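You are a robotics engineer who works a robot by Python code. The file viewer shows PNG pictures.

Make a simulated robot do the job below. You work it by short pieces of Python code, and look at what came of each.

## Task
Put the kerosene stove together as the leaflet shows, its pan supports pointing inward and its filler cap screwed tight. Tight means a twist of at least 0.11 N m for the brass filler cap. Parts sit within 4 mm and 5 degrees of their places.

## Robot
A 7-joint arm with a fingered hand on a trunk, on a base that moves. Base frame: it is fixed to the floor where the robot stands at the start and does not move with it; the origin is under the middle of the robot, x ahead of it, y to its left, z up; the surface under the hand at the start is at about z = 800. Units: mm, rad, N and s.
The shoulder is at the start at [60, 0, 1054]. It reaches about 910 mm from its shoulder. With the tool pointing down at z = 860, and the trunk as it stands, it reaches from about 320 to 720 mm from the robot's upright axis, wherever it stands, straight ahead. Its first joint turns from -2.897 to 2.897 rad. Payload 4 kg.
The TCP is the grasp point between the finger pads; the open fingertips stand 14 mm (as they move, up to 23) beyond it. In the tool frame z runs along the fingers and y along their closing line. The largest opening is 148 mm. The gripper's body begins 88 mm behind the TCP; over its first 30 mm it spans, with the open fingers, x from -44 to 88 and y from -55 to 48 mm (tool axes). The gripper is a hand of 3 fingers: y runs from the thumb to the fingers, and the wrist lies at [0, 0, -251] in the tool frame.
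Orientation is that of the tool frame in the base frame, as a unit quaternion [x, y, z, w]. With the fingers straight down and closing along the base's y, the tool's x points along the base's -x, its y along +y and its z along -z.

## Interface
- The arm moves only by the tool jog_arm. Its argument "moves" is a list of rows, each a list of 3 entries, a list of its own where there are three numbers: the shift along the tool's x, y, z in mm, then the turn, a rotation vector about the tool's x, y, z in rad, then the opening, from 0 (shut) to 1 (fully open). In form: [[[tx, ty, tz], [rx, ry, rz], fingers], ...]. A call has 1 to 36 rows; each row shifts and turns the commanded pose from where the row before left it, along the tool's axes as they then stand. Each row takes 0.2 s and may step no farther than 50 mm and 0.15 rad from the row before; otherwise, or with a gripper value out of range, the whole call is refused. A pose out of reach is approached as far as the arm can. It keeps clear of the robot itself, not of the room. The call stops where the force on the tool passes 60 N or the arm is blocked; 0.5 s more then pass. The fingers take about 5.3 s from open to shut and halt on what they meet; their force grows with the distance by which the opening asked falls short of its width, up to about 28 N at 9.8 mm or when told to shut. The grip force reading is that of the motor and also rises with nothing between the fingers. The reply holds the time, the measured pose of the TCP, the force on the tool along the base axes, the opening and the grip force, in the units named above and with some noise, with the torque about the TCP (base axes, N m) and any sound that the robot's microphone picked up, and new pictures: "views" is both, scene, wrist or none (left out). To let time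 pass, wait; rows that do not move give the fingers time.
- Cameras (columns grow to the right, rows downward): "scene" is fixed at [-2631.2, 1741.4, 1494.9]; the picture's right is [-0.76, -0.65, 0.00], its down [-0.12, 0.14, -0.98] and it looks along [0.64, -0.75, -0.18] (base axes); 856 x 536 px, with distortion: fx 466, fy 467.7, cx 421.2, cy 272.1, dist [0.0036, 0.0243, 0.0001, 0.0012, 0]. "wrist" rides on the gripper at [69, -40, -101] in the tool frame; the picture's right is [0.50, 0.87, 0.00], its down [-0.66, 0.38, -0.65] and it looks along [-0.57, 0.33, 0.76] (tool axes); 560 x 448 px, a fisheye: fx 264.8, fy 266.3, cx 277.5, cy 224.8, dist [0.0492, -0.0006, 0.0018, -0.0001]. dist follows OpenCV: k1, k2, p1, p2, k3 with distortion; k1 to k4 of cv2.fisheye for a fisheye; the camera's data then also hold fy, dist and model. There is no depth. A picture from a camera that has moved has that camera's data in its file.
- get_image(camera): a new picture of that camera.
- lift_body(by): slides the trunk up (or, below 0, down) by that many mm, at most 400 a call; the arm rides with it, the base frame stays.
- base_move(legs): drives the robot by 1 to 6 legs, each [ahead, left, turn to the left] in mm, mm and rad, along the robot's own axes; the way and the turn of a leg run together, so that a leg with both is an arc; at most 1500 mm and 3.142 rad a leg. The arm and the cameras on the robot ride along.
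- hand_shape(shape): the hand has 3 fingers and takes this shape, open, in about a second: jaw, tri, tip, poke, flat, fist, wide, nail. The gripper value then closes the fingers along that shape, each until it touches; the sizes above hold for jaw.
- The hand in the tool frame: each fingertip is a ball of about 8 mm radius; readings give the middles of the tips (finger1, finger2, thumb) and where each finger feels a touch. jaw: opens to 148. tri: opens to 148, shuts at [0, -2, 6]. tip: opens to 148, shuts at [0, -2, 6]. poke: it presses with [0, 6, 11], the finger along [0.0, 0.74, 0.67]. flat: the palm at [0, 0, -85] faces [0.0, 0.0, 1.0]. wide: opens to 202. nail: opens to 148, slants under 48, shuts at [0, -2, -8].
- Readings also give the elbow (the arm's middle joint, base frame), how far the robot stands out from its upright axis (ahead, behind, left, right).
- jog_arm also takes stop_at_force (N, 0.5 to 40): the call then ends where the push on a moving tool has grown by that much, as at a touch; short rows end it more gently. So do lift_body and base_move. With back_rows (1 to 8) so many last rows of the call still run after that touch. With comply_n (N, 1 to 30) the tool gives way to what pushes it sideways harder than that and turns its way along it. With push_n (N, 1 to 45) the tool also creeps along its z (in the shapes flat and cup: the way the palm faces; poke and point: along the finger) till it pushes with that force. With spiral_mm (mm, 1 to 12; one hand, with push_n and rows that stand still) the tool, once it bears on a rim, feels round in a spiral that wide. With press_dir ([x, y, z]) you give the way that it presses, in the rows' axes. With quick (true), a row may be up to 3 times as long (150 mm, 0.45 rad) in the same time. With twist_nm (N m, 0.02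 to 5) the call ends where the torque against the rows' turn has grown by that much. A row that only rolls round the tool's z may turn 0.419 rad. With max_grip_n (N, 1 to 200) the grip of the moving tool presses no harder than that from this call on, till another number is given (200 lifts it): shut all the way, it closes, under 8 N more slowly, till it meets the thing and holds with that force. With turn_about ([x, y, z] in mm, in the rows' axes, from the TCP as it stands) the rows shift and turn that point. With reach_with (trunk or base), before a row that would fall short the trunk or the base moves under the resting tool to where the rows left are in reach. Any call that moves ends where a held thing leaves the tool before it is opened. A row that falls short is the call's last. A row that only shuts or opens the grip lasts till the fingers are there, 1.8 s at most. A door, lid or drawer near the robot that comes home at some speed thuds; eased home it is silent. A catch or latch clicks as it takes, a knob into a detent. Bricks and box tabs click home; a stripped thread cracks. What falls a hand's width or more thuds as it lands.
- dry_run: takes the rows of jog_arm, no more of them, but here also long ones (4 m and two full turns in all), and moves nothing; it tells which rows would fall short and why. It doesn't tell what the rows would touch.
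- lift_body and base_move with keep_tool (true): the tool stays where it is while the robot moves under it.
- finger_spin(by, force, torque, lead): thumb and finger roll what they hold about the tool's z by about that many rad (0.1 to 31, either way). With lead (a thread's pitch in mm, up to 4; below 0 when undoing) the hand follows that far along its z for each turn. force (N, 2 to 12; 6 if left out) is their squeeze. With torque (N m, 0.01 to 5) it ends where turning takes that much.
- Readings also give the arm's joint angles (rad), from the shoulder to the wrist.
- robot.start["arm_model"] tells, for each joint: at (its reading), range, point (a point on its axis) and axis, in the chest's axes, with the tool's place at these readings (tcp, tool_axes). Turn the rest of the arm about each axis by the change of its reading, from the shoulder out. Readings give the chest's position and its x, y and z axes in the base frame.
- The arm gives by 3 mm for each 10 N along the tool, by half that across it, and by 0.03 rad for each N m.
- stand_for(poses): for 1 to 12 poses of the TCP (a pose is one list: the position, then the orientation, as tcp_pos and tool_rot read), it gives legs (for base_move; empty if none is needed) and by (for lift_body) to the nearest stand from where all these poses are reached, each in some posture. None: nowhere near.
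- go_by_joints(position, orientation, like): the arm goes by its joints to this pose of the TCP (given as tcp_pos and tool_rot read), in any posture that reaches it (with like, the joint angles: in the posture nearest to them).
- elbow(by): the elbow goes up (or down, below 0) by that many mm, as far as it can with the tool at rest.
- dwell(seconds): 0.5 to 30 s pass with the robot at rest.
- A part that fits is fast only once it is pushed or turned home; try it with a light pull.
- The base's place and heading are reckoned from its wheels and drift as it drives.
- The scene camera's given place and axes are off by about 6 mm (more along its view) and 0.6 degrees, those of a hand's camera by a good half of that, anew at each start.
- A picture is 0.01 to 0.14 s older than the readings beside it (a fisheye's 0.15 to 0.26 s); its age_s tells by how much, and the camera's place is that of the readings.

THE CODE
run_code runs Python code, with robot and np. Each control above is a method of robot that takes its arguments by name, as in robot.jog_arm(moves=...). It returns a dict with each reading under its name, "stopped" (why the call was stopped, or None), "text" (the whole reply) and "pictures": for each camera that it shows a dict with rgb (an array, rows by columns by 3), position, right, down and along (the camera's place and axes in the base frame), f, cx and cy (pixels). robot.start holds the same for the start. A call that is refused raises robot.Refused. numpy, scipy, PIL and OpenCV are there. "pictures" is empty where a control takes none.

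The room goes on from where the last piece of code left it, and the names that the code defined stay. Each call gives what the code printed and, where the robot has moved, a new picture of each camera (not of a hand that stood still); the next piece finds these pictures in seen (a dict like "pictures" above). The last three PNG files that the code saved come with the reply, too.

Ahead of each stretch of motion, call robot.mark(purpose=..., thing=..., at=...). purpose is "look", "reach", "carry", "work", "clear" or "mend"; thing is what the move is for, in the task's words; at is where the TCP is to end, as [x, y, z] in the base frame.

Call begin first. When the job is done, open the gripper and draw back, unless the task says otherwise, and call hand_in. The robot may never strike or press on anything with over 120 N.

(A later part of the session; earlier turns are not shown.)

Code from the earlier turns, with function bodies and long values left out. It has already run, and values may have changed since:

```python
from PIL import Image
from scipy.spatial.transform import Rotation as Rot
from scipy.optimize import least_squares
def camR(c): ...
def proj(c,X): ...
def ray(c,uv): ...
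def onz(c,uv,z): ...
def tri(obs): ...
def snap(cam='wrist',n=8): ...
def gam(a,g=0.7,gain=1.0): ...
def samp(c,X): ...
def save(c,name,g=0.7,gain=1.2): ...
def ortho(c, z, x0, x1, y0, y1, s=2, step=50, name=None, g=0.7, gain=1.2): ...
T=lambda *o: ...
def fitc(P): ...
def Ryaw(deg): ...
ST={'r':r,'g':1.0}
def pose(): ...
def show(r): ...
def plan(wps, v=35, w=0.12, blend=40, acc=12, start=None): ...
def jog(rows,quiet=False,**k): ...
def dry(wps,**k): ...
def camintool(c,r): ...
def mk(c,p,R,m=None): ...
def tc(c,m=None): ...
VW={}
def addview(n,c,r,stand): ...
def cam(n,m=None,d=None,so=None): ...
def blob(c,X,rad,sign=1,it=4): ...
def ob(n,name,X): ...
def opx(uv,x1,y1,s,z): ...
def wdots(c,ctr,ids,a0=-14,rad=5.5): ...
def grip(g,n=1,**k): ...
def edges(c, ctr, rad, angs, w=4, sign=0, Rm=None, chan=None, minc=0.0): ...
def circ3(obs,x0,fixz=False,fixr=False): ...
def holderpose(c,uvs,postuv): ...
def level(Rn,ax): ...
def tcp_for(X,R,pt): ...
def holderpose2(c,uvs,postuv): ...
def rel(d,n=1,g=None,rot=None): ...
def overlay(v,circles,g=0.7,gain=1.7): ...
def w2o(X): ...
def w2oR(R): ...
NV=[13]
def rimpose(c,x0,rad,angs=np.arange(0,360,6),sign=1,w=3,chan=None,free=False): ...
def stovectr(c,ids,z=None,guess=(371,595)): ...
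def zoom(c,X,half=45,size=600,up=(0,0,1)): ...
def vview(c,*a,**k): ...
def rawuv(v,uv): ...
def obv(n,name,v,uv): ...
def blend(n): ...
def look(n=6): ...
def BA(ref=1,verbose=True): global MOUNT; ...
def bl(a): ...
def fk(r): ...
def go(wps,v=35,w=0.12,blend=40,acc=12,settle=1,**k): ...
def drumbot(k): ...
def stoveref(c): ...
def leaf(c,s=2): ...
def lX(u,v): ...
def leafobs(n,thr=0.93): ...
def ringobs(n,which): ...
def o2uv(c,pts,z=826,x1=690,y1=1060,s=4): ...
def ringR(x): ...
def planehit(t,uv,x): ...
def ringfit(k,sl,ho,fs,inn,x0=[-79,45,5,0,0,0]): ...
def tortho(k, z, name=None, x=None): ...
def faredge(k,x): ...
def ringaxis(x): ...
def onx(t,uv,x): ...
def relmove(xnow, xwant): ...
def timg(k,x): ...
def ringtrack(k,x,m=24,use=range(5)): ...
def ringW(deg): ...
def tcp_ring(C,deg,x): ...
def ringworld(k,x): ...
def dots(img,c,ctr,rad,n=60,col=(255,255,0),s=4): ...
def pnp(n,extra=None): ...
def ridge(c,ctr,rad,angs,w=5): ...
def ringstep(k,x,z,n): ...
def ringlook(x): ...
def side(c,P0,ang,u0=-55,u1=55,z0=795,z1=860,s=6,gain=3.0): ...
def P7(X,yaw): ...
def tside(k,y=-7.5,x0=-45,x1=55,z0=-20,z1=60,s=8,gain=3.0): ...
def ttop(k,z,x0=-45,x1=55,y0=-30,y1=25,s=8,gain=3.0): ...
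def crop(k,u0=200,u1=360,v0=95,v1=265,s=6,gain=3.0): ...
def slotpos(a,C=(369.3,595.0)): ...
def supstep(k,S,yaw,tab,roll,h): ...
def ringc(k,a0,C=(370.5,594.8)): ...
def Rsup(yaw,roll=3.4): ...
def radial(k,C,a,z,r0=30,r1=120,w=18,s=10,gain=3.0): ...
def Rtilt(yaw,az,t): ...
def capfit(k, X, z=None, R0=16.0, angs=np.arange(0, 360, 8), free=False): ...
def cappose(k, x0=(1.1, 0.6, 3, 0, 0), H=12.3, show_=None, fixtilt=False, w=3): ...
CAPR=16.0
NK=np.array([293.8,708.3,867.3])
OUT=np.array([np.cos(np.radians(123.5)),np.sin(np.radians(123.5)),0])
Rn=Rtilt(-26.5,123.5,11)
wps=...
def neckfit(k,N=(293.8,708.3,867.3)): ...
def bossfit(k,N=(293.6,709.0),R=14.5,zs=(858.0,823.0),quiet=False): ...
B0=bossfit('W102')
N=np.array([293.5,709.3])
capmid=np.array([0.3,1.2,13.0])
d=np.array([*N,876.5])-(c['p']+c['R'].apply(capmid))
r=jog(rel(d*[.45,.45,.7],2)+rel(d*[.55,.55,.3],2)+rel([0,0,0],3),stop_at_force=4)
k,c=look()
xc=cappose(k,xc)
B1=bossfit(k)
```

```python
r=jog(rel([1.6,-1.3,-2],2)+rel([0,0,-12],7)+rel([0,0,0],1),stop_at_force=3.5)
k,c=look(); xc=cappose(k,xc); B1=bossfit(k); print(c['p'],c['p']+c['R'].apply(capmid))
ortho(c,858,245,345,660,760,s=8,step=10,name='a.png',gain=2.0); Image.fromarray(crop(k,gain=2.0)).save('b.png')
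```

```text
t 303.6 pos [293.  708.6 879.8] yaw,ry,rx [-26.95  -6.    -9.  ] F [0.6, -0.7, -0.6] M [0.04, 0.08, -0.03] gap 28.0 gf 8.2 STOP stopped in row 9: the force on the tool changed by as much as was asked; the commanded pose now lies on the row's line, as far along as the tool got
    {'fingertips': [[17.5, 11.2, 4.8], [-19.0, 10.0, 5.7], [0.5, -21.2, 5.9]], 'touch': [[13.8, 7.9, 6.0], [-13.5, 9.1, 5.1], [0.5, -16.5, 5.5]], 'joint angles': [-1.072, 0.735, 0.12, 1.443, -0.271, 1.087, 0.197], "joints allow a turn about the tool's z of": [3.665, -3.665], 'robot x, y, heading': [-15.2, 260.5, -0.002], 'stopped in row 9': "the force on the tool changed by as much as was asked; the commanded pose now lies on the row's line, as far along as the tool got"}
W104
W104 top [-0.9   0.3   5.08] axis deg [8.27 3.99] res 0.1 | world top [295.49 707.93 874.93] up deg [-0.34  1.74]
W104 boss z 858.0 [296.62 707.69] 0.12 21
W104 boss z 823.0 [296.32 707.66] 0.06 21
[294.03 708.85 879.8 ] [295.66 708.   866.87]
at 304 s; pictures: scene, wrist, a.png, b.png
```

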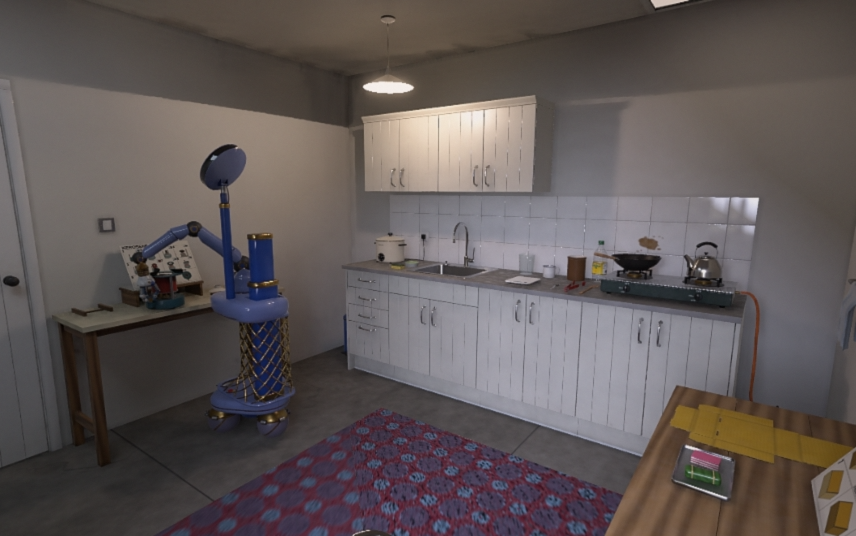

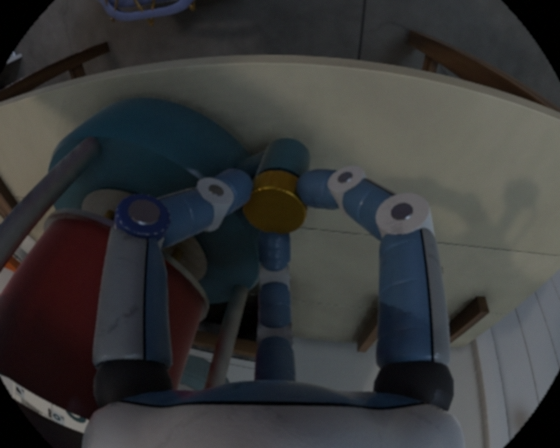

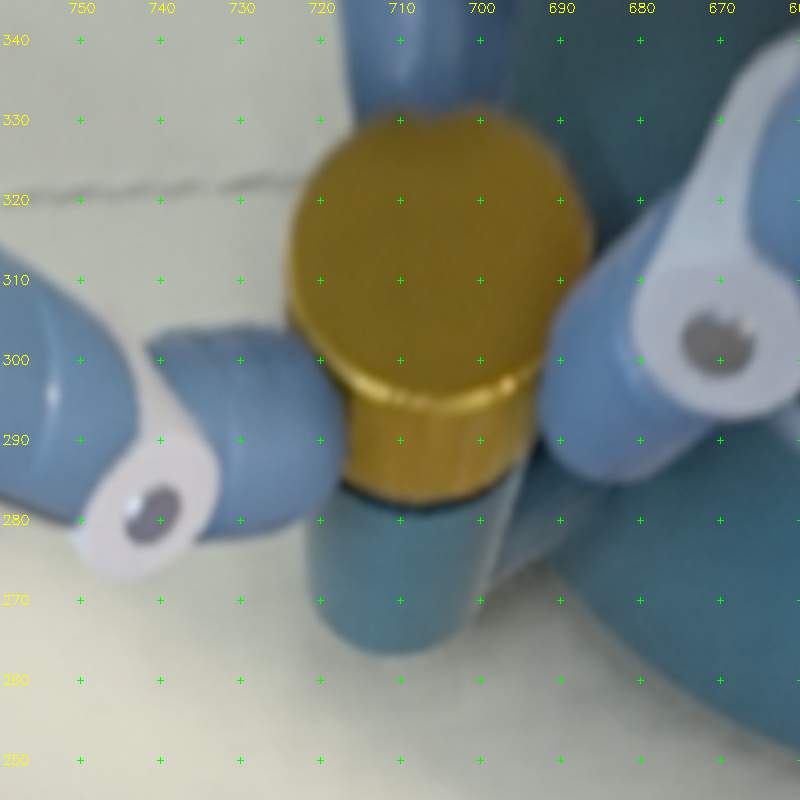

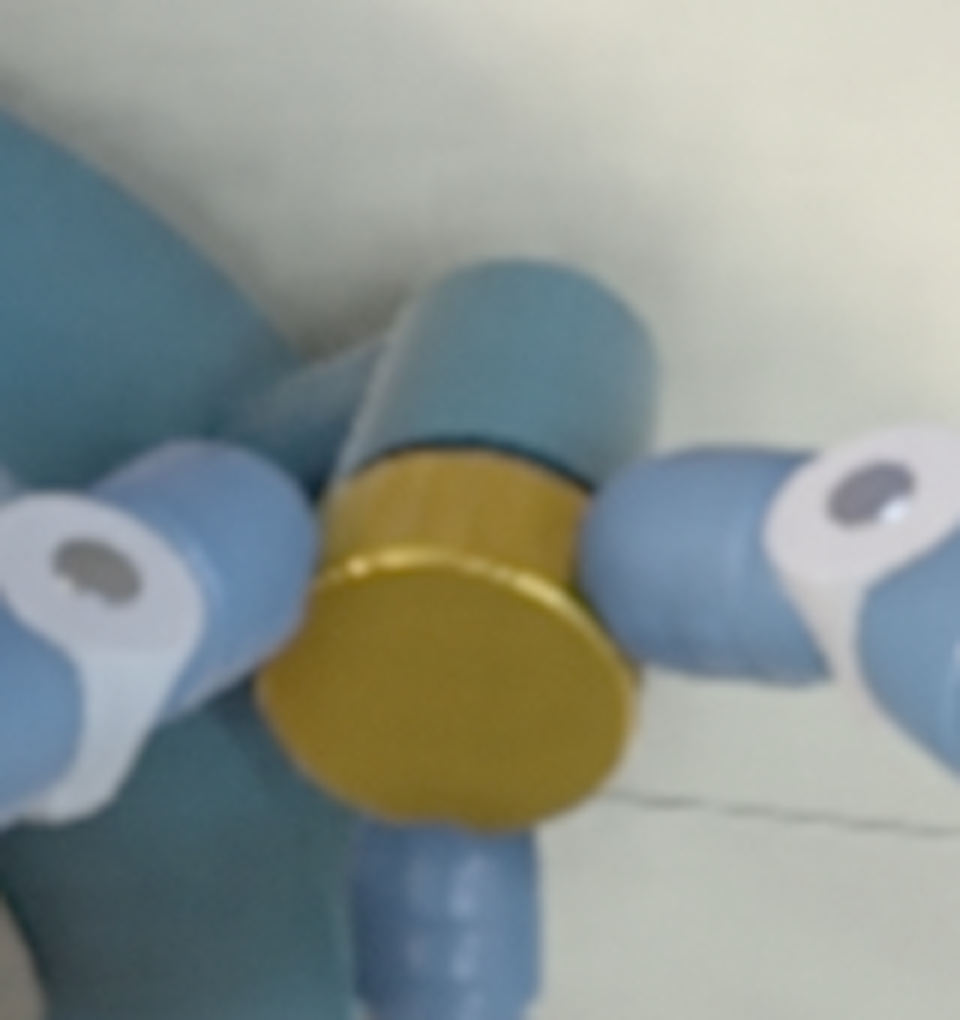

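```python
PV=np.array([0,0,5.2])
def Rphi(f,t0=13):
    e=2.5*(1-np.cos(np.radians(f)))/(1-np.cos(np.radians(45)))-0.3
    return Rot.from_rotvec(np.radians(e)*np.array([-OUT[1],OUT[0],0]))*Rtilt(-26.5+f,123.5+f,t0)
def swing(f0,f1,n,g,d=(0,0,0),R0=None):
    # rows that turn the hand about the cap's upright axis; the pivot moves by d on the way
    R0=Rphi(f0) if R0 is None else R0; err=(R0*Rphi(f0).inv()).as_rotvec(); rows=[]; pp,RR=-R0.apply(PV),R0
    for i in range(1,n+1):
        s=i/n; Q=Rot.from_rotvec(err*max(0,1-2*s))*Rphi(f0+(f1-f0)*s); q=np.array(d)*s-Q.apply(PV)
        rows.append([RR.inv().apply(q-pp).tolist(),(RR.inv()*Q).as_rotvec().tolist(),g]); pp,RR=q,Q
    return rows
def phi():
    v=pose()[1].apply([.866,.5,0]); return np.degrees(np.arctan2(v[1],v[0]))%360-123.5
def capcheck():
    k,c=look(); X=np.array([295.3,707.9,CZ[0]]); ax=c['R'].inv().apply([0,0,-1.]); x0=[*c['R'].inv().apply(X-c['p']),*np.cross([0,0,1],ax)[:2]]
    x=cappose(k,x0,w=4); x=cappose(k,[*x[:3],*x0[3:]],fixtilt=True); B=bossfit(k,(295.5,708),zs=(823.0,))
    top=c['p']+c['R'].apply(x[:3]); d=top-[0,0,4.9]-(c['p']+c['R'].apply(PV)); print('phi %.1f'%phi(),'pivot should move',d,'tips under top',top[2]-(c['p']+c['R'].apply(ST['r']['fingertips']))[:,2])
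    Image.fromarray(crop(k,gain=2.0,s=4)).save('b.png'); return d
CZ=[874.5]
robot.mark(purpose='work',thing='brass filler cap',at=[294,709,875])
r=grip(0.275,2,quiet=True)
c=cam('W104'); d=np.array([295.5,707.9,870.0])-(c['p']+c['R'].apply(PV)); print(d)
r=jog(swing(0,45,7,0.275,d,pose()[1])+[[[0,0,0],[0,0,0],0.275]]*2,stop_at_force=5)
d=capcheck()
```

```text
[ 0.93 -0.13 -4.69]
t 307.0 pos [293.2 707.7 874.8] yaw,ry,rx [ 18.11 -14.58  -4.57] F [-0.1, 0.6, -0.3] M [-0.03, -0.02, -0.01] gap 39.5 gf 0.0 STOP None
    {'mean force': [-0.33, 0.17, -0.39], 'fingertips': [[24.9, 13.3, 6.3], [-25.0, 13.9, 6.3], [0.8, -29.1, 6.0]], 'joint angles': [-1.037, 0.67, 0.23, 1.611, -0.52, 0.925, -0.354], "joints allow a turn about the tool's z of": [4.189, -2.967], 'robot x, y, heading': [-15.2, 260.5, -0.002]}
W105
W105 top [-1.36  0.35  1.79] axis deg [7.07 9.44] res 0.1 | world top [295.72 709.04 873.56] up deg [-4.74 -2.21]
W105 top [-0.68 -0.42 -0.14] axis deg [11.49  8.75] res 0.19 | world top [294.85 708.24 875.4 ] up deg [-0.73 -0.16]
W105 boss z 823.0 [295.95 709.07] 0.07 21
phi 45.4 pivot should move [-0.59  0.24  0.47] tips under top [13.78  3.24  1.83]
at 307 s; pictures: scene, wrist, b.png
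```

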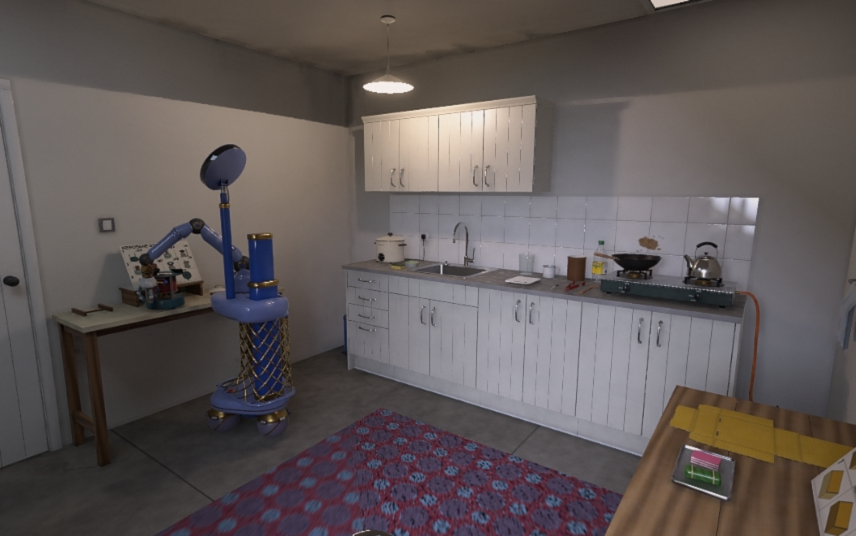

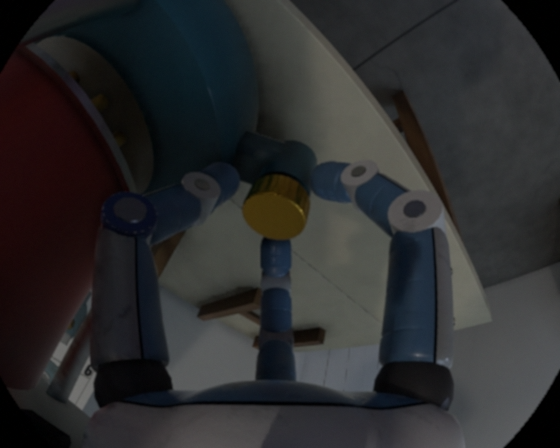

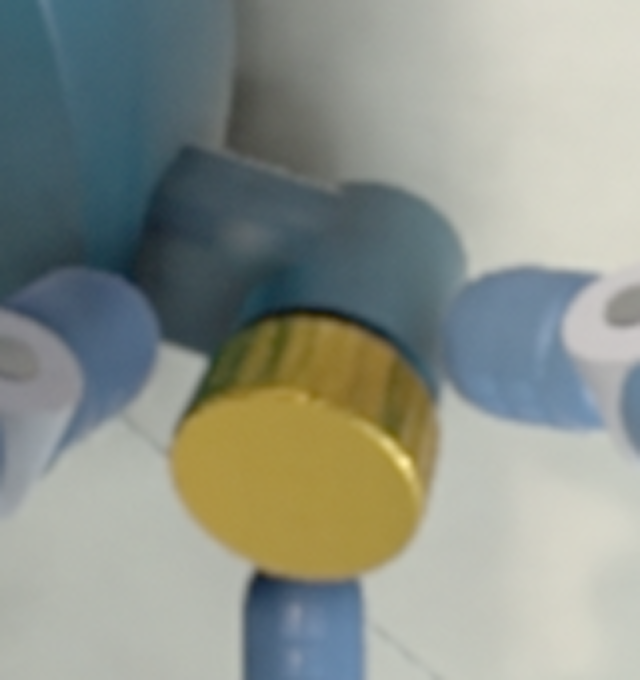

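```python
r=grip(0.0,3,max_grip_n=10)
d=capcheck(); Image.fromarray(crop('W%d'%(NV[0]-1),gain=2.0,s=4)).save('a.png')
r=jog(swing(45,-45,12,0.0,(0,0,-1.0))+[[[0,0,0],[0,0,0],0.0]]*2,twist_nm=0.13,stop_at_force=10); print([l for l in r['text'].split('\n') if 'sound' in l or 'hear' in l])
d=capcheck()
```

```text
t 308.6 pos [293.1 707.5 874.3] yaw,ry,rx [ 17.88 -14.58  -4.6 ] F [-0.1, -1.1, -0.2] M [-0.04, 0.0, 0.01] gap 27.4 gf 9.6 STOP None
    {'mean force': [-0.18, -0.55, -0.07], 'fingertips': [[20.0, 10.8, 4.1], [-18.1, 11.5, 5.7], [0.1, -19.9, 6.5]], 'touch': [[15.5, 9.2, 6.3], [-14.4, 7.9, 4.6], [-1.4, -14.5, 4.8]], 'joint angles': [-1.037, 0.67, 0.23, 1.613, -0.518, 0.925, -0.353], "joints allow a turn about the tool's z of": [4.189, -2.967], 'robot x, y, heading': [-15.2, 260.5, -0.002]}
W106
W106 top [-1.63  0.35  1.28] axis deg [7.35 8.25] res 0.11 | world top [295.76 708.94 873.57] up deg [-4.86 -0.99]
W106 top [-1.02 -0.55 -0.55] axis deg [11.85  8.7 ] res 0.16 | world top [295.   708.03 875.35] up deg [-0.38 -0.01]
W106 boss z 823.0 [296.04 709.08] 0.08 21
phi 45.2 pivot should move [-0.34  0.26  0.95] tips under top [10.71  4.25  4.07]
t 311.6 pos [293.7 710.2 873.9] yaw,ry,rx [-71.6    1.32 -14.79] F [-3.3, -0.2, 0.3] M [0.03, 0.1, 0.07] gap 28.1 gf 9.9 STOP None
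    {'mean force': [-3.45, -1.28, 0.1], 'fingertips': [[20.0, 10.8, 4.1], [-18.2, 9.6, 6.0], [0.1, -19.9, 6.5]], 'touch': [[14.7, 9.7, 6.4], [-13.5, 7.7, 4.0], [-0.8, -15.8, 4.7]], 'joint angles': [-1.126, 0.853, -0.016, 1.244, -0.084, 1.286, 0.826], "joints allow a turn about the tool's z of": [2.793, -4.363], 'robot x, y, heading': [-15.2, 260.5, -0.002]}
[]
W107
W107 top [-2.29  0.2   1.05] axis deg [11.75  5.11] res 0.11 | world top [295.92 707.24 873.18] up deg [0.16 1.91]
W107 top [-2.03 -0.2   0.35] axis deg [13.28  5.76] res 0.16 | world top [295.47 707.55 873.84] up deg [0.02 0.21]
W107 boss z 823.0 [295.77 707.05] 0.07 21
phi -45.5 pivot should move [ 0.57 -0.69  0.29] tips under top [9.92 2.66 4.44]
at 312 s; pictures: scene, wrist, a.png, b.png
```

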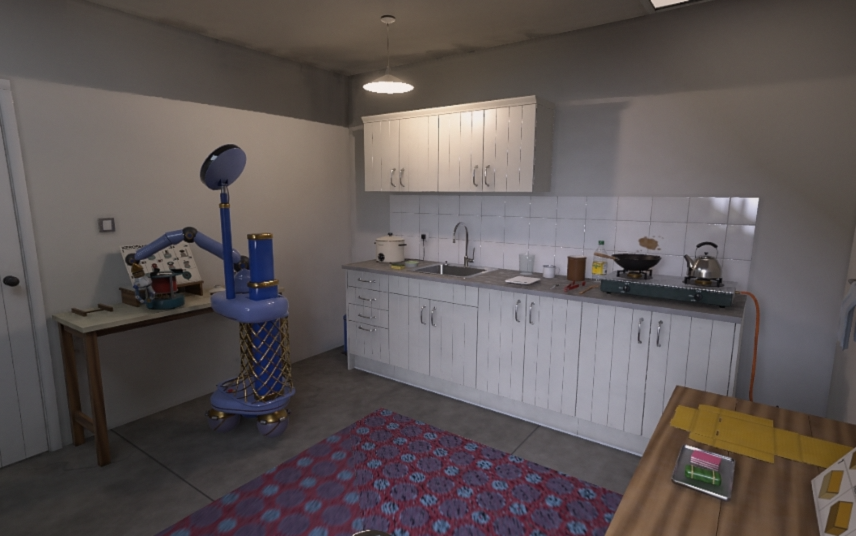

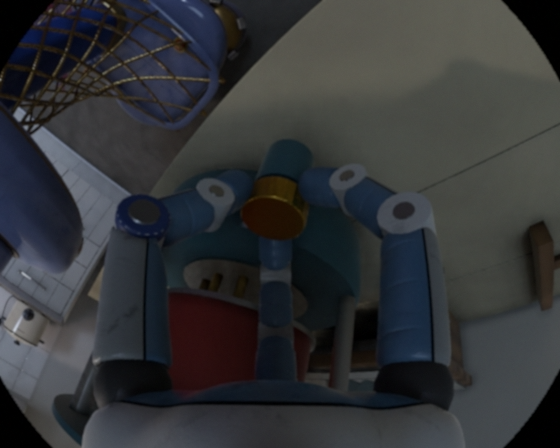

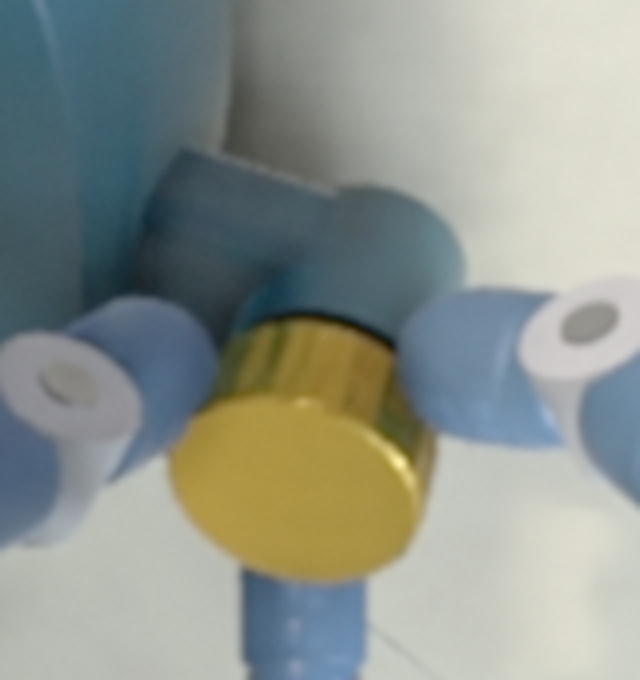

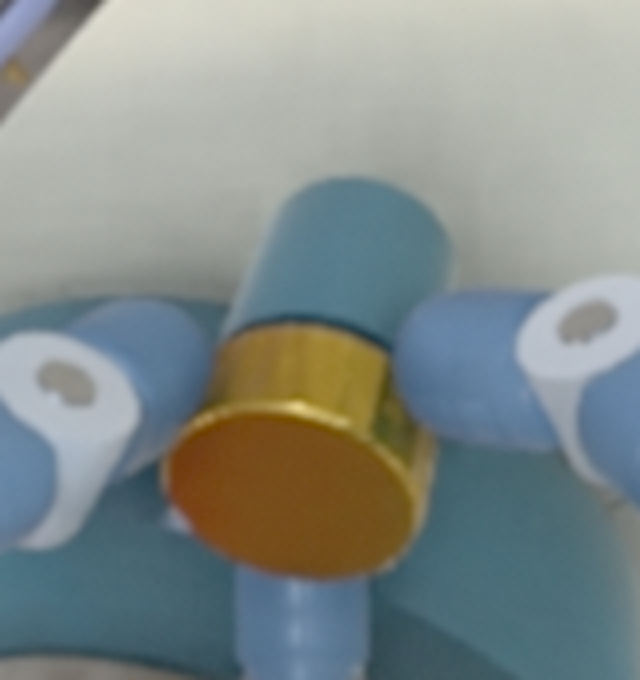

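```python
def Z(g,n): return [[[0,0,0],[0,0,0],g]]*n
def stroke(f0=-45,N=14,tw=0.15,n=12,back=(0.3,0.1,0),f1=-45):
    grip(0.265,1,quiet=True)
    r=jog(swing(f0,45,max(2,int(np.ceil(abs(45-f0)/8.2))),0.265,back)+Z(0.265,1),stop_at_force=6,quiet=True)
    if r['stopped']: show(r); return r
    r=grip(0.0,2,max_grip_n=N); capcheck(); Image.fromarray(crop('W%d'%(NV[0]-1),gain=2.0,s=4)).save('a.png')
    r=jog(swing(45,f1,n,0.0,np.array([-0.5,-0.2,-1.0])*(45-f1)/90)+Z(0.0,2),twist_nm=tw,stop_at_force=10); print(r['text'])
    capcheck(); return r
CZ=[873.5]
r=stroke()
```

```text
t 317.1 pos [294.3 708.7 873.9] yaw,ry,rx [ 18.12 -14.24  -4.62] F [0.0, 0.3, 0.4] M [0.02, 0.05, -0.03] gap 27.9 gf 10.0 STOP None
    {'mean force': [-0.07, 0.22, 0.11], 'fingertips': [[18.8, 10.9, 5.9], [-18.5, 9.4, 6.5], [0.2, -20.2, 5.1]], 'touch': [[14.2, 8.3, 6.2], [-12.8, 7.8, 4.4], [0.5, -15.0, 4.4]], 'joint angles': [-1.026, 0.675, 0.241, 1.609, -0.524, 0.927, -0.353], "joints allow a turn about the tool's z of": [4.189, -2.967], 'robot x, y, heading': [-15.2, 260.5, -0.002]}
W108
W108 top [-1.8   0.25  0.35] axis deg [7.43 7.93] res 0.15 | world top [295.95 709.21 873.09] up deg [-4.56 -0.57]
W108 top [-1.32 -0.61 -1.22] axis deg [11.58  8.7 ] res 0.18 | world top [295.38 708.37 874.64] up deg [-0.31  0.01]
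W108 boss z 823.0 [296.05 709.23] 0.07 21
phi 45.4 pivot should move [-0.18  0.37  1.67] tips under top [12.81  5.44  3.41]
t 320.4 pos [294.2 710.  872.3] yaw,ry,rx [-71.54   1.31 -14.78] F [-2.5, -3.3, 0.1] M [0.02, 0.07, 0.08] gap 28.4 gf 13.9 STOP None
    {'mean force': [-1.58, -3.02, 0.13], 'fingertips': [[19.0, 10.2, 5.4], [-17.8, 10.0, 5.5], [0.2, -20.2, 5.1]], 'touch': [[14.9, 8.1, 5.9], [-13.8, 7.9, 4.2], [1.2, -16.2, 3.8]], 'joint angles': [-1.121, 0.853, -0.007, 1.25, -0.091, 1.279, 0.831], "joints allow a turn about the tool's z of": [2.793, -4.363], 'robot x, y, heading': [-15.2, 260.5, -0.002]}
t: 320.4
tcp_pos: [294.2, 710.0, 872.3]
tool_rot: [0.581, 0.804, -0.111, 0.066]
force: [-2.5, -3.3, 0.1]
mean force: [-1.58, -3.02, 0.13]
ft_torque: [0.02, 0.07, 0.08]
finger_gap: 28.4
grip_force: 13.9
shape: jaw
fingertips: [[19.0, 10.2, 5.4], [-17.8, 10.0, 5.5], [0.2, -20.2, 5.1]]
touch: [[14.9, 8.1, 5.9], [-13.8, 7.9, 4.2], [1.2, -16.2, 3.8]]
joint angles: [-1.121, 0.853, -0.007, 1.25, -0.091, 1.279, 0.831]
elbow: [169.8, 504.9, 1249.9]
joints allow a turn about the tool's z of: [2.793, -4.363]
trunk travel left (down, up): [-489.0, 101.0]
robot x, y, heading: [-15.2, 260.5, -0.002]
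stands out: [362.0, 325.0, 574.0, 309.0]
chest position: [-14.1, 256.9, 1053.9]
chest axes: [[1.0, -0.0031, 0.0001], [0.0031, 1.0, 0.0001], [-0.0001, -0.0001, 1.0]]
W109
W109 top [-2.72  0.22  0.01] axis deg [11.46  5.28] res 0.15 | world top [296.09 707.33 872.78] up deg [-0.04  2.01]
W109 top [-2.44 -0.19 -0.73] axis deg [13.15  5.78] res 0.14 | world top [295.64 707.65 873.47] up deg [0.01 0.21]
W109 boss z 823.0 [295.8  707.17] 0.08 21
phi -45.4 pivot should move [ 0.74 -0.8   1.42] tips under top [11.98  3.49  4.21]
at 320 s; pictures: scene, wrist, a.png, b.png
```

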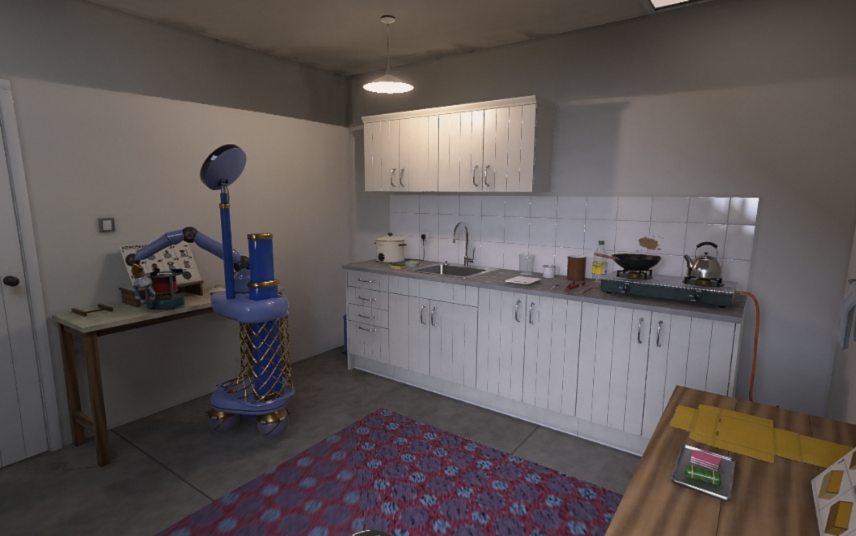

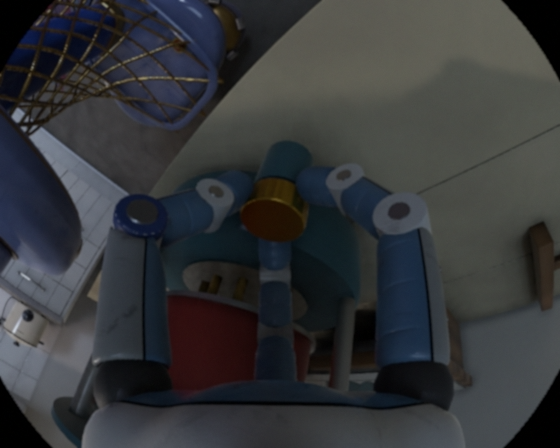

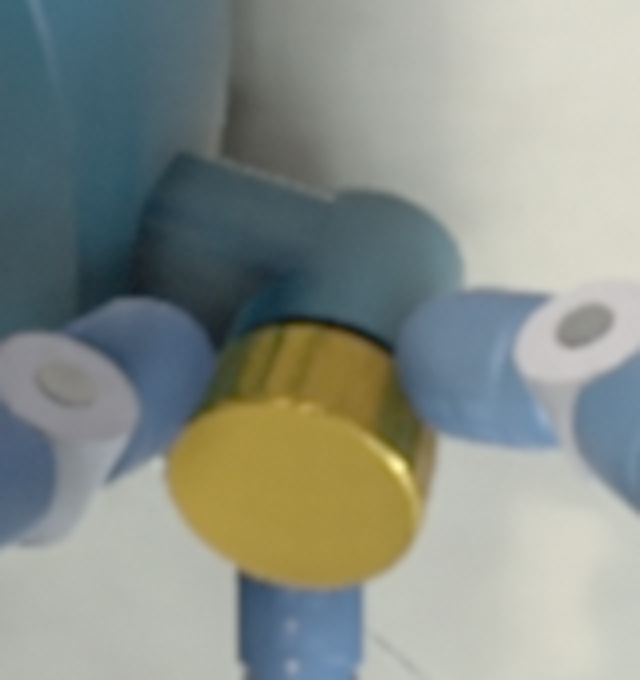

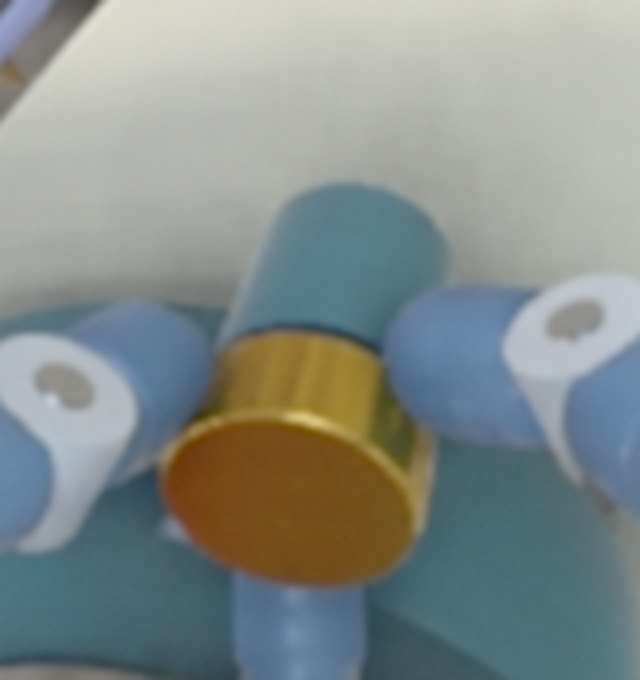

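```python
def stroke(f0=-45,N=20,tw=0.18,n=14,back=(0.3,0.4,0),f1=-45):
    grip(0.265,1,quiet=True)
    r=jog(swing(f0,45,max(2,int(np.ceil(abs(45-f0)/8.2))),0.265,back)+Z(0.265,1),stop_at_force=6,quiet=True)
    if r['stopped']: show(r); return r
    r=grip(0.0,3,max_grip_n=N); capcheck(); Image.fromarray(crop('W%d'%(NV[0]-1),gain=2.0,s=4)).save('a.png')
    r=jog(swing(45,f1,n,0.0,np.array([-0.8,-0.9,-0.55])*(45-f1)/90)+Z(0.0,2),twist_nm=tw,stop_at_force=10); print(r['text'])
    capcheck(); return r
r=stroke(back=(0.5,0.7,1.5))
```

```text
t 326.2 pos [294.9 707.7 872.5] yaw,ry,rx [ 17.99 -14.37  -4.74] F [-1.1, -1.2, 0.3] M [0.01, 0.03, 0.0] gap 25.8 gf 13.6 STOP None
    {'mean force': [-0.27, -0.51, 0.07], 'fingertips': [[20.6, 11.4, 6.2], [-17.8, 11.3, 5.7], [-0.5, -20.1, 6.8]], 'touch': [[15.0, 9.0, 5.4], [-14.2, 8.4, 4.9], [-0.5, -15.0, 4.8]], 'joint angles': [-1.023, 0.675, 0.248, 1.613, -0.532, 0.927, -0.346], "joints allow a turn about the tool's z of": [4.189, -2.967], 'robot x, y, heading': [-15.2, 260.5, -0.002]}
W110
W110 top [-1.82  0.5   0.42] axis deg [8.14 8.29] res 0.08 | world top [296.2  708.63 872.48] up deg [-3.93 -0.65]
W110 top [-1.37 -0.21 -1.  ] axis deg [11.72  8.78] res 0.17 | world top [295.65 707.93 873.86] up deg [-0.3   0.01]
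W110 boss z 823.0 [296.28 708.6 ] 0.08 21
phi 45.3 pivot should move [-0.21  0.75  1.41] tips under top [13.35  4.81  4.63]
t 329.6 pos [292.9 708.6 871.9] yaw,ry,rx [-71.39   1.25 -14.53] F [-2.5, 2.0, -0.3] M [0.05, 0.12, 0.03] gap 26.7 gf 19.5 STOP None
    {'mean force': [-2.36, 0.47, 0.13], 'fingertips': [[19.6, 11.4, 4.9], [-17.8, 11.3, 5.7], [-0.5, -19.4, 4.8]], 'touch': [[15.1, 9.2, 4.8], [-14.6, 8.0, 4.0], [-0.6, -13.7, 5.2]], 'joint angles': [-1.117, 0.848, 0.002, 1.258, -0.096, 1.274, 0.834], "joints allow a turn about the tool's z of": [2.793, -4.363], 'robot x, y, heading': [-15.2, 260.5, -0.002]}
t: 329.6
tcp_pos: [292.9, 708.6, 871.9]
tool_rot: [0.58, 0.805, -0.109, 0.065]
force: [-2.5, 2.0, -0.3]
mean force: [-2.36, 0.47, 0.13]
ft_torque: [0.05, 0.12, 0.03]
finger_gap: 26.7
grip_force: 19.5
shape: jaw
fingertips: [[19.6, 11.4, 4.9], [-17.8, 11.3, 5.7], [-0.5, -19.4, 4.8]]
touch: [[15.1, 9.2, 4.8], [-14.6, 8.0, 4.0], [-0.6, -13.7, 5.2]]
joint angles: [-1.117, 0.848, 0.002, 1.258, -0.096, 1.274, 0.834]
elbow: [167.5, 503.0, 1248.7]
joints allow a turn about the tool's z of: [2.793, -4.363]
trunk travel left (down, up): [-489.0, 101.0]
robot x, y, heading: [-15.2, 260.5, -0.002]
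stands out: [361.0, 325.0, 573.0, 309.0]
chest position: [-14.0, 257.5, 1053.8]
chest axes: [[1.0, -0.0031, 0.0], [0.0031, 1.0, -0.0005], [0.0, 0.0005, 1.0]]
W111
W111 top [-2.66  1.36  0.39] axis deg [12.1   5.29] res 0.19 | world top [295.43 706.53 872.02] up deg [0.08 1.25]
W111 top [-2.46  1.07 -0.1 ] axis deg [13.07  5.67] res 0.15 | world top [295.1  706.74 872.47] up deg [0.02 0.18]
W111 boss z 823.0 [295.21 706.61] 0.07 21
phi -45.3 pivot should move [ 1.91 -0.61  0.69] tips under top [10.97  3.09  3.14]
at 330 s; pictures: scene, wrist, a.png, b.png
```

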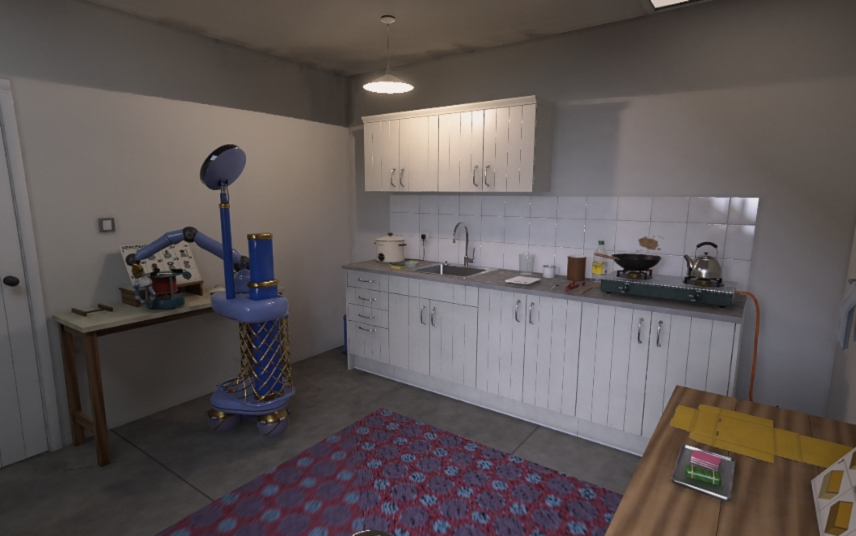

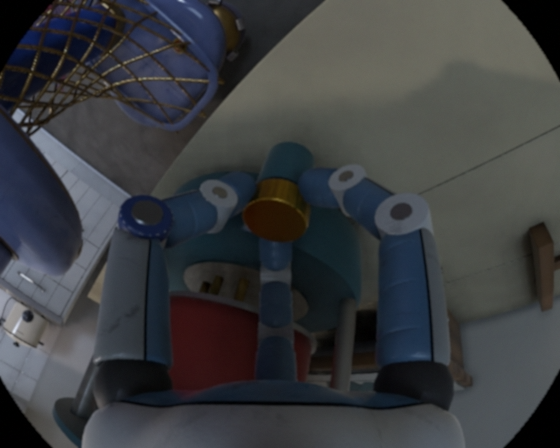

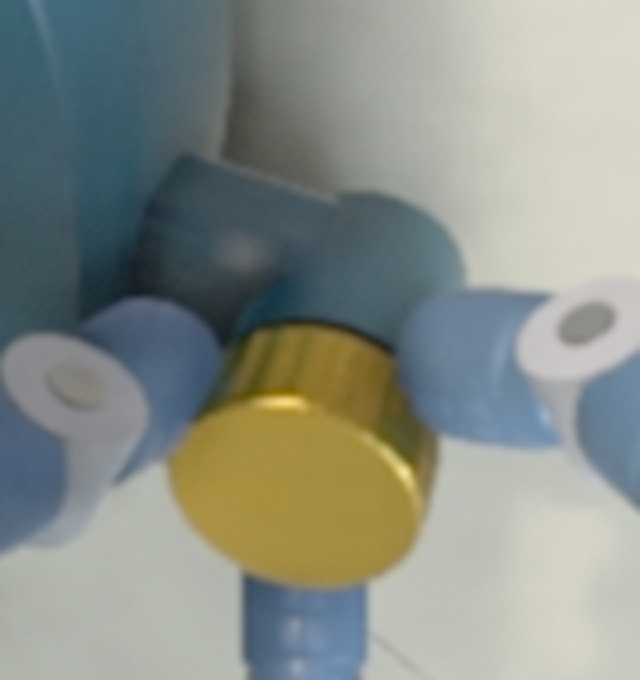

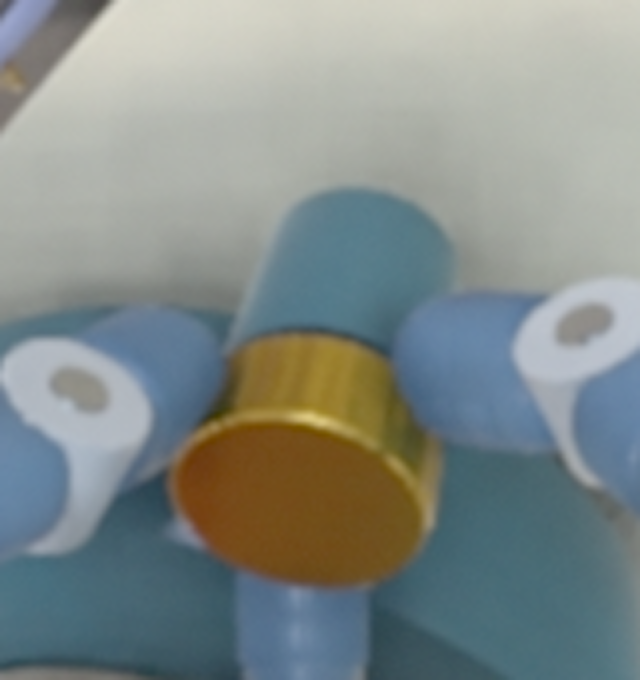

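```python
CZ=[872.5]
r=stroke(back=(0.8,1.1,2.0))
```

```text
t 335.7 pos [293.2 709.4 874.2] yaw,ry,rx [ 18.   -14.1   -4.54] F [-0.4, 0.1, 0.0] M [0.01, 0.08, -0.03] gap 29.8 gf 17.7 STOP None
    {'mean force': [-0.39, 0.01, -0.08], 'fingertips': [[19.4, 11.0, 5.8], [-18.2, 10.3, 5.4], [0.4, -21.0, 4.5]], 'touch': [[13.7, 8.0, 6.2], [-13.3, 8.2, 3.3], [-0.7, -16.8, 4.7]], 'joint angles': [-1.042, 0.67, 0.222, 1.609, -0.504, 0.925, -0.363], "joints allow a turn about the tool's z of": [4.189, -2.967], 'robot x, y, heading': [-15.2, 260.5, -0.002]}
W112
W112 top [-2.03  0.02  3.72] axis deg [6.62 7.9 ] res 0.15 | world top [296.3  709.32 871.07] up deg [-5.27 -0.91]
W112 top [-1.26 -0.98  1.65] axis deg [11.56  8.55] res 0.24 | world top [295.39 708.29 873.07] up deg [-0.3   0.02]
W112 boss z 823.0 [295.83 708.92] 0.06 21
phi 45.3 pivot should move [ 0.59 -0.24 -1.05] tips under top [10.09  1.84  0.08]
t 339.1 pos [294.1 708.7 873.7] yaw,ry,rx [-71.82   1.14 -14.49] F [1.6, 1.4, 0.5] M [0.15, 0.0, 0.02] gap 29.6 gf 19.5 STOP None
    {'mean force': [1.67, 1.15, -0.28], 'fingertips': [[18.4, 10.9, 5.5], [-18.0, 11.7, 5.5], [-1.0, -19.7, 3.2]], 'touch': [[15.5, 9.1, 6.6], [-14.2, 8.6, 4.3], [0.4, -15.1, 4.1]], 'joint angles': [-1.134, 0.845, -0.026, 1.258, -0.077, 1.276, 0.826], "joints allow a turn about the tool's z of": [2.793, -4.363], 'robot x, y, heading': [-15.2, 260.5, -0.002]}
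t: 339.1
tcp_pos: [294.1, 708.7, 873.7]
tool_rot: [0.583, 0.803, -0.108, 0.066]
force: [1.6, 1.4, 0.5]
mean force: [1.67, 1.15, -0.28]
ft_torque: [0.15, 0.0, 0.02]
finger_gap: 29.6
grip_force: 19.5
shape: jaw
fingertips: [[18.4, 10.9, 5.5], [-18.0, 11.7, 5.5], [-1.0, -19.7, 3.2]]
touch: [[15.5, 9.1, 6.6], [-14.2, 8.6, 4.3], [0.4, -15.1, 4.1]]
joint angles: [-1.134, 0.845, -0.026, 1.258, -0.077, 1.276, 0.826]
elbow: [166.0, 506.8, 1250.8]
joints allow a turn about the tool's z of: [2.793, -4.363]
trunk travel left (down, up): [-489.0, 101.0]
robot x, y, heading: [-15.2, 260.5, -0.002]
stands out: [361.0, 325.0, 573.0, 309.0]
chest position: [-14.0, 257.2, 1052.6]
chest axes: [[1.0, -0.0032, -0.0003], [0.0032, 1.0, -0.0004], [0.0003, 0.0004, 1.0]]
W113
W113 top [-2.38  1.1   3.46] axis deg [11.7   4.79] res 0.14 | world top [296.43 706.57 870.84] up deg [0.23 1.73]
W113 top [-2.11  0.71  2.8 ] axis deg [13.07  5.45] res 0.16 | world top [295.99 706.87 871.46] up deg [0.03 0.18]
W113 boss z 823.0 [295.87 707.03] 0.04 21
phi -45.7 pivot should move [ 1.38 -1.13 -2.16] tips under top [ 8.34  0.01 -1.32]
at 339 s; pictures: scene, wrist, a.png, b.png
```

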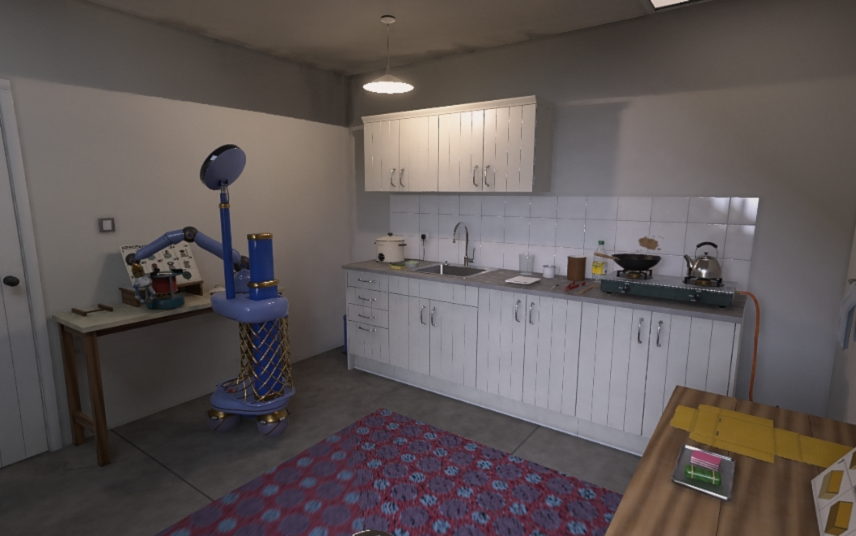

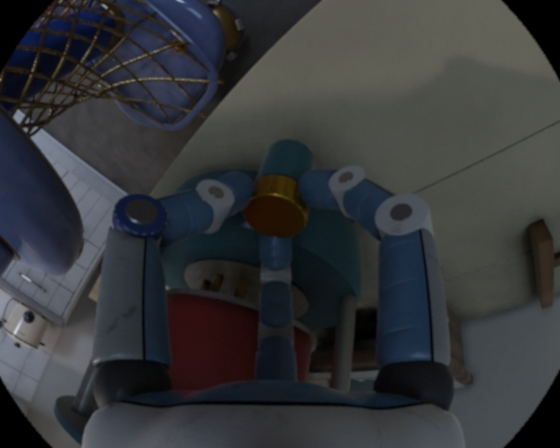

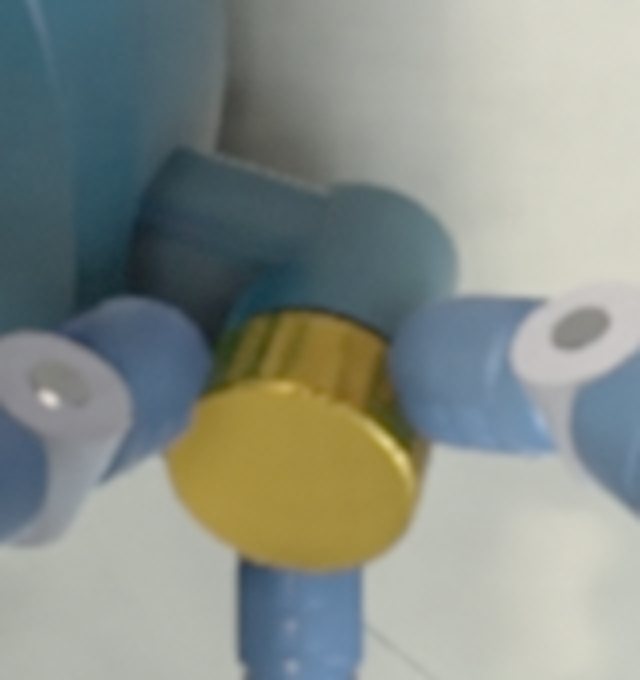

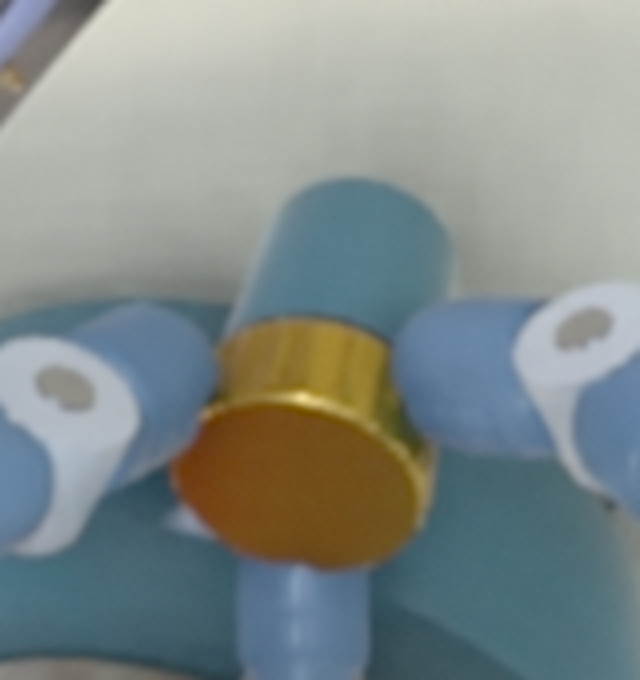

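```python
CZ=[871.5]
r=stroke(back=(0.9,0.6,-2.2),n=16)
```

```text
t 344.9 pos [292.9 709.7 872.6] yaw,ry,rx [ 17.91 -14.17  -4.3 ] F [-1.0, -0.7, 0.1] M [0.02, 0.06, 0.04] gap 29.4 gf 17.3 STOP None
    {'mean force': [-0.3, -0.69, 0.34], 'fingertips': [[19.9, 9.8, 5.1], [-19.0, 11.2, 4.8], [-0.3, -20.9, 5.4]], 'touch': [[14.3, 8.0, 5.9], [-14.1, 8.1, 3.8], [-1.0, -16.3, 5.1]], 'joint angles': [-1.033, 0.672, 0.232, 1.616, -0.517, 0.915, -0.351], "joints allow a turn about the tool's z of": [4.189, -2.967], 'robot x, y, heading': [-15.2, 260.5, -0.002]}
W114
W114 top [-2.79  0.02  1.49] axis deg [7.4  7.24] res 0.12 | world top [296.01 710.76 871.71] up deg [-4.78 -0.34]
W114 top [-2.14 -0.89 -0.24] axis deg [11.49  8.27] res 0.22 | world top [295.26 709.82 873.38] up deg [-0.5  -0.04]
W114 boss z 823.0 [296.07 710.66] 0.07 21
phi 45.1 pivot should move [0.91 0.25 0.94] tips under top [11.33  3.12  2.91]
t 348.7 pos [294.9 708.7 871.2] yaw,ry,rx [-71.71   1.22 -14.44] F [0.6, 4.1, 0.2] M [0.16, 0.06, 0.02] gap 29.4 gf 20.2 STOP None
    {'mean force': [1.06, 4.28, 0.18], 'fingertips': [[19.9, 9.8, 5.1], [-19.0, 11.2, 4.8], [-0.7, -19.8, 5.3]], 'touch': [[14.3, 8.7, 6.6], [-13.7, 7.5, 3.9], [-0.8, -15.1, 3.7]], 'joint angles': [-1.127, 0.848, -0.016, 1.258, -0.084, 1.271, 0.831], "joints allow a turn about the tool's z of": [2.793, -4.363], 'robot x, y, heading': [-15.2, 260.5, -0.002]}
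t: 348.7
tcp_pos: [294.9, 708.7, 871.2]
tool_rot: [0.582, 0.803, -0.108, 0.065]
force: [0.6, 4.1, 0.2]
mean force: [1.06, 4.28, 0.18]
ft_torque: [0.16, 0.06, 0.02]
finger_gap: 29.4
grip_force: 20.2
shape: jaw
fingertips: [[19.9, 9.8, 5.1], [-19.0, 11.2, 4.8], [-0.7, -19.8, 5.3]]
touch: [[14.3, 8.7, 6.6], [-13.7, 7.5, 3.9], [-0.8, -15.1, 3.7]]
joint angles: [-1.127, 0.848, -0.016, 1.258, -0.084, 1.271, 0.831]
elbow: [166.2, 504.4, 1249.8]
joints allow a turn about the tool's z of: [2.793, -4.363]
trunk travel left (down, up): [-489.0, 101.0]
robot x, y, heading: [-15.2, 260.5, -0.002]
stands out: [361.0, 325.0, 574.0, 309.0]
chest position: [-14.1, 257.5, 1052.6]
chest axes: [[1.0, -0.0031, -0.0002], [0.0031, 1.0, -0.0007], [0.0002, 0.0007, 1.0]]
W115
W115 top [-3.4   0.97  1.61] axis deg [11.41  4.9 ] res 0.17 | world top [296.95 705.44 870.11] up deg [0.11 1.96]
W115 top [-3.09  0.55  0.86] axis deg [13.02  5.52] res 0.18 | world top [296.47 705.79 870.81] up deg [0.02 0.19]
W115 boss z 823.0 [296.28 706.  ] 0.08 21
phi -45.6 pivot should move [ 1.59 -1.6  -0.04] tips under top [10.3   1.19  2.86]
at 349 s; pictures: scene, wrist, a.png, b.png
```

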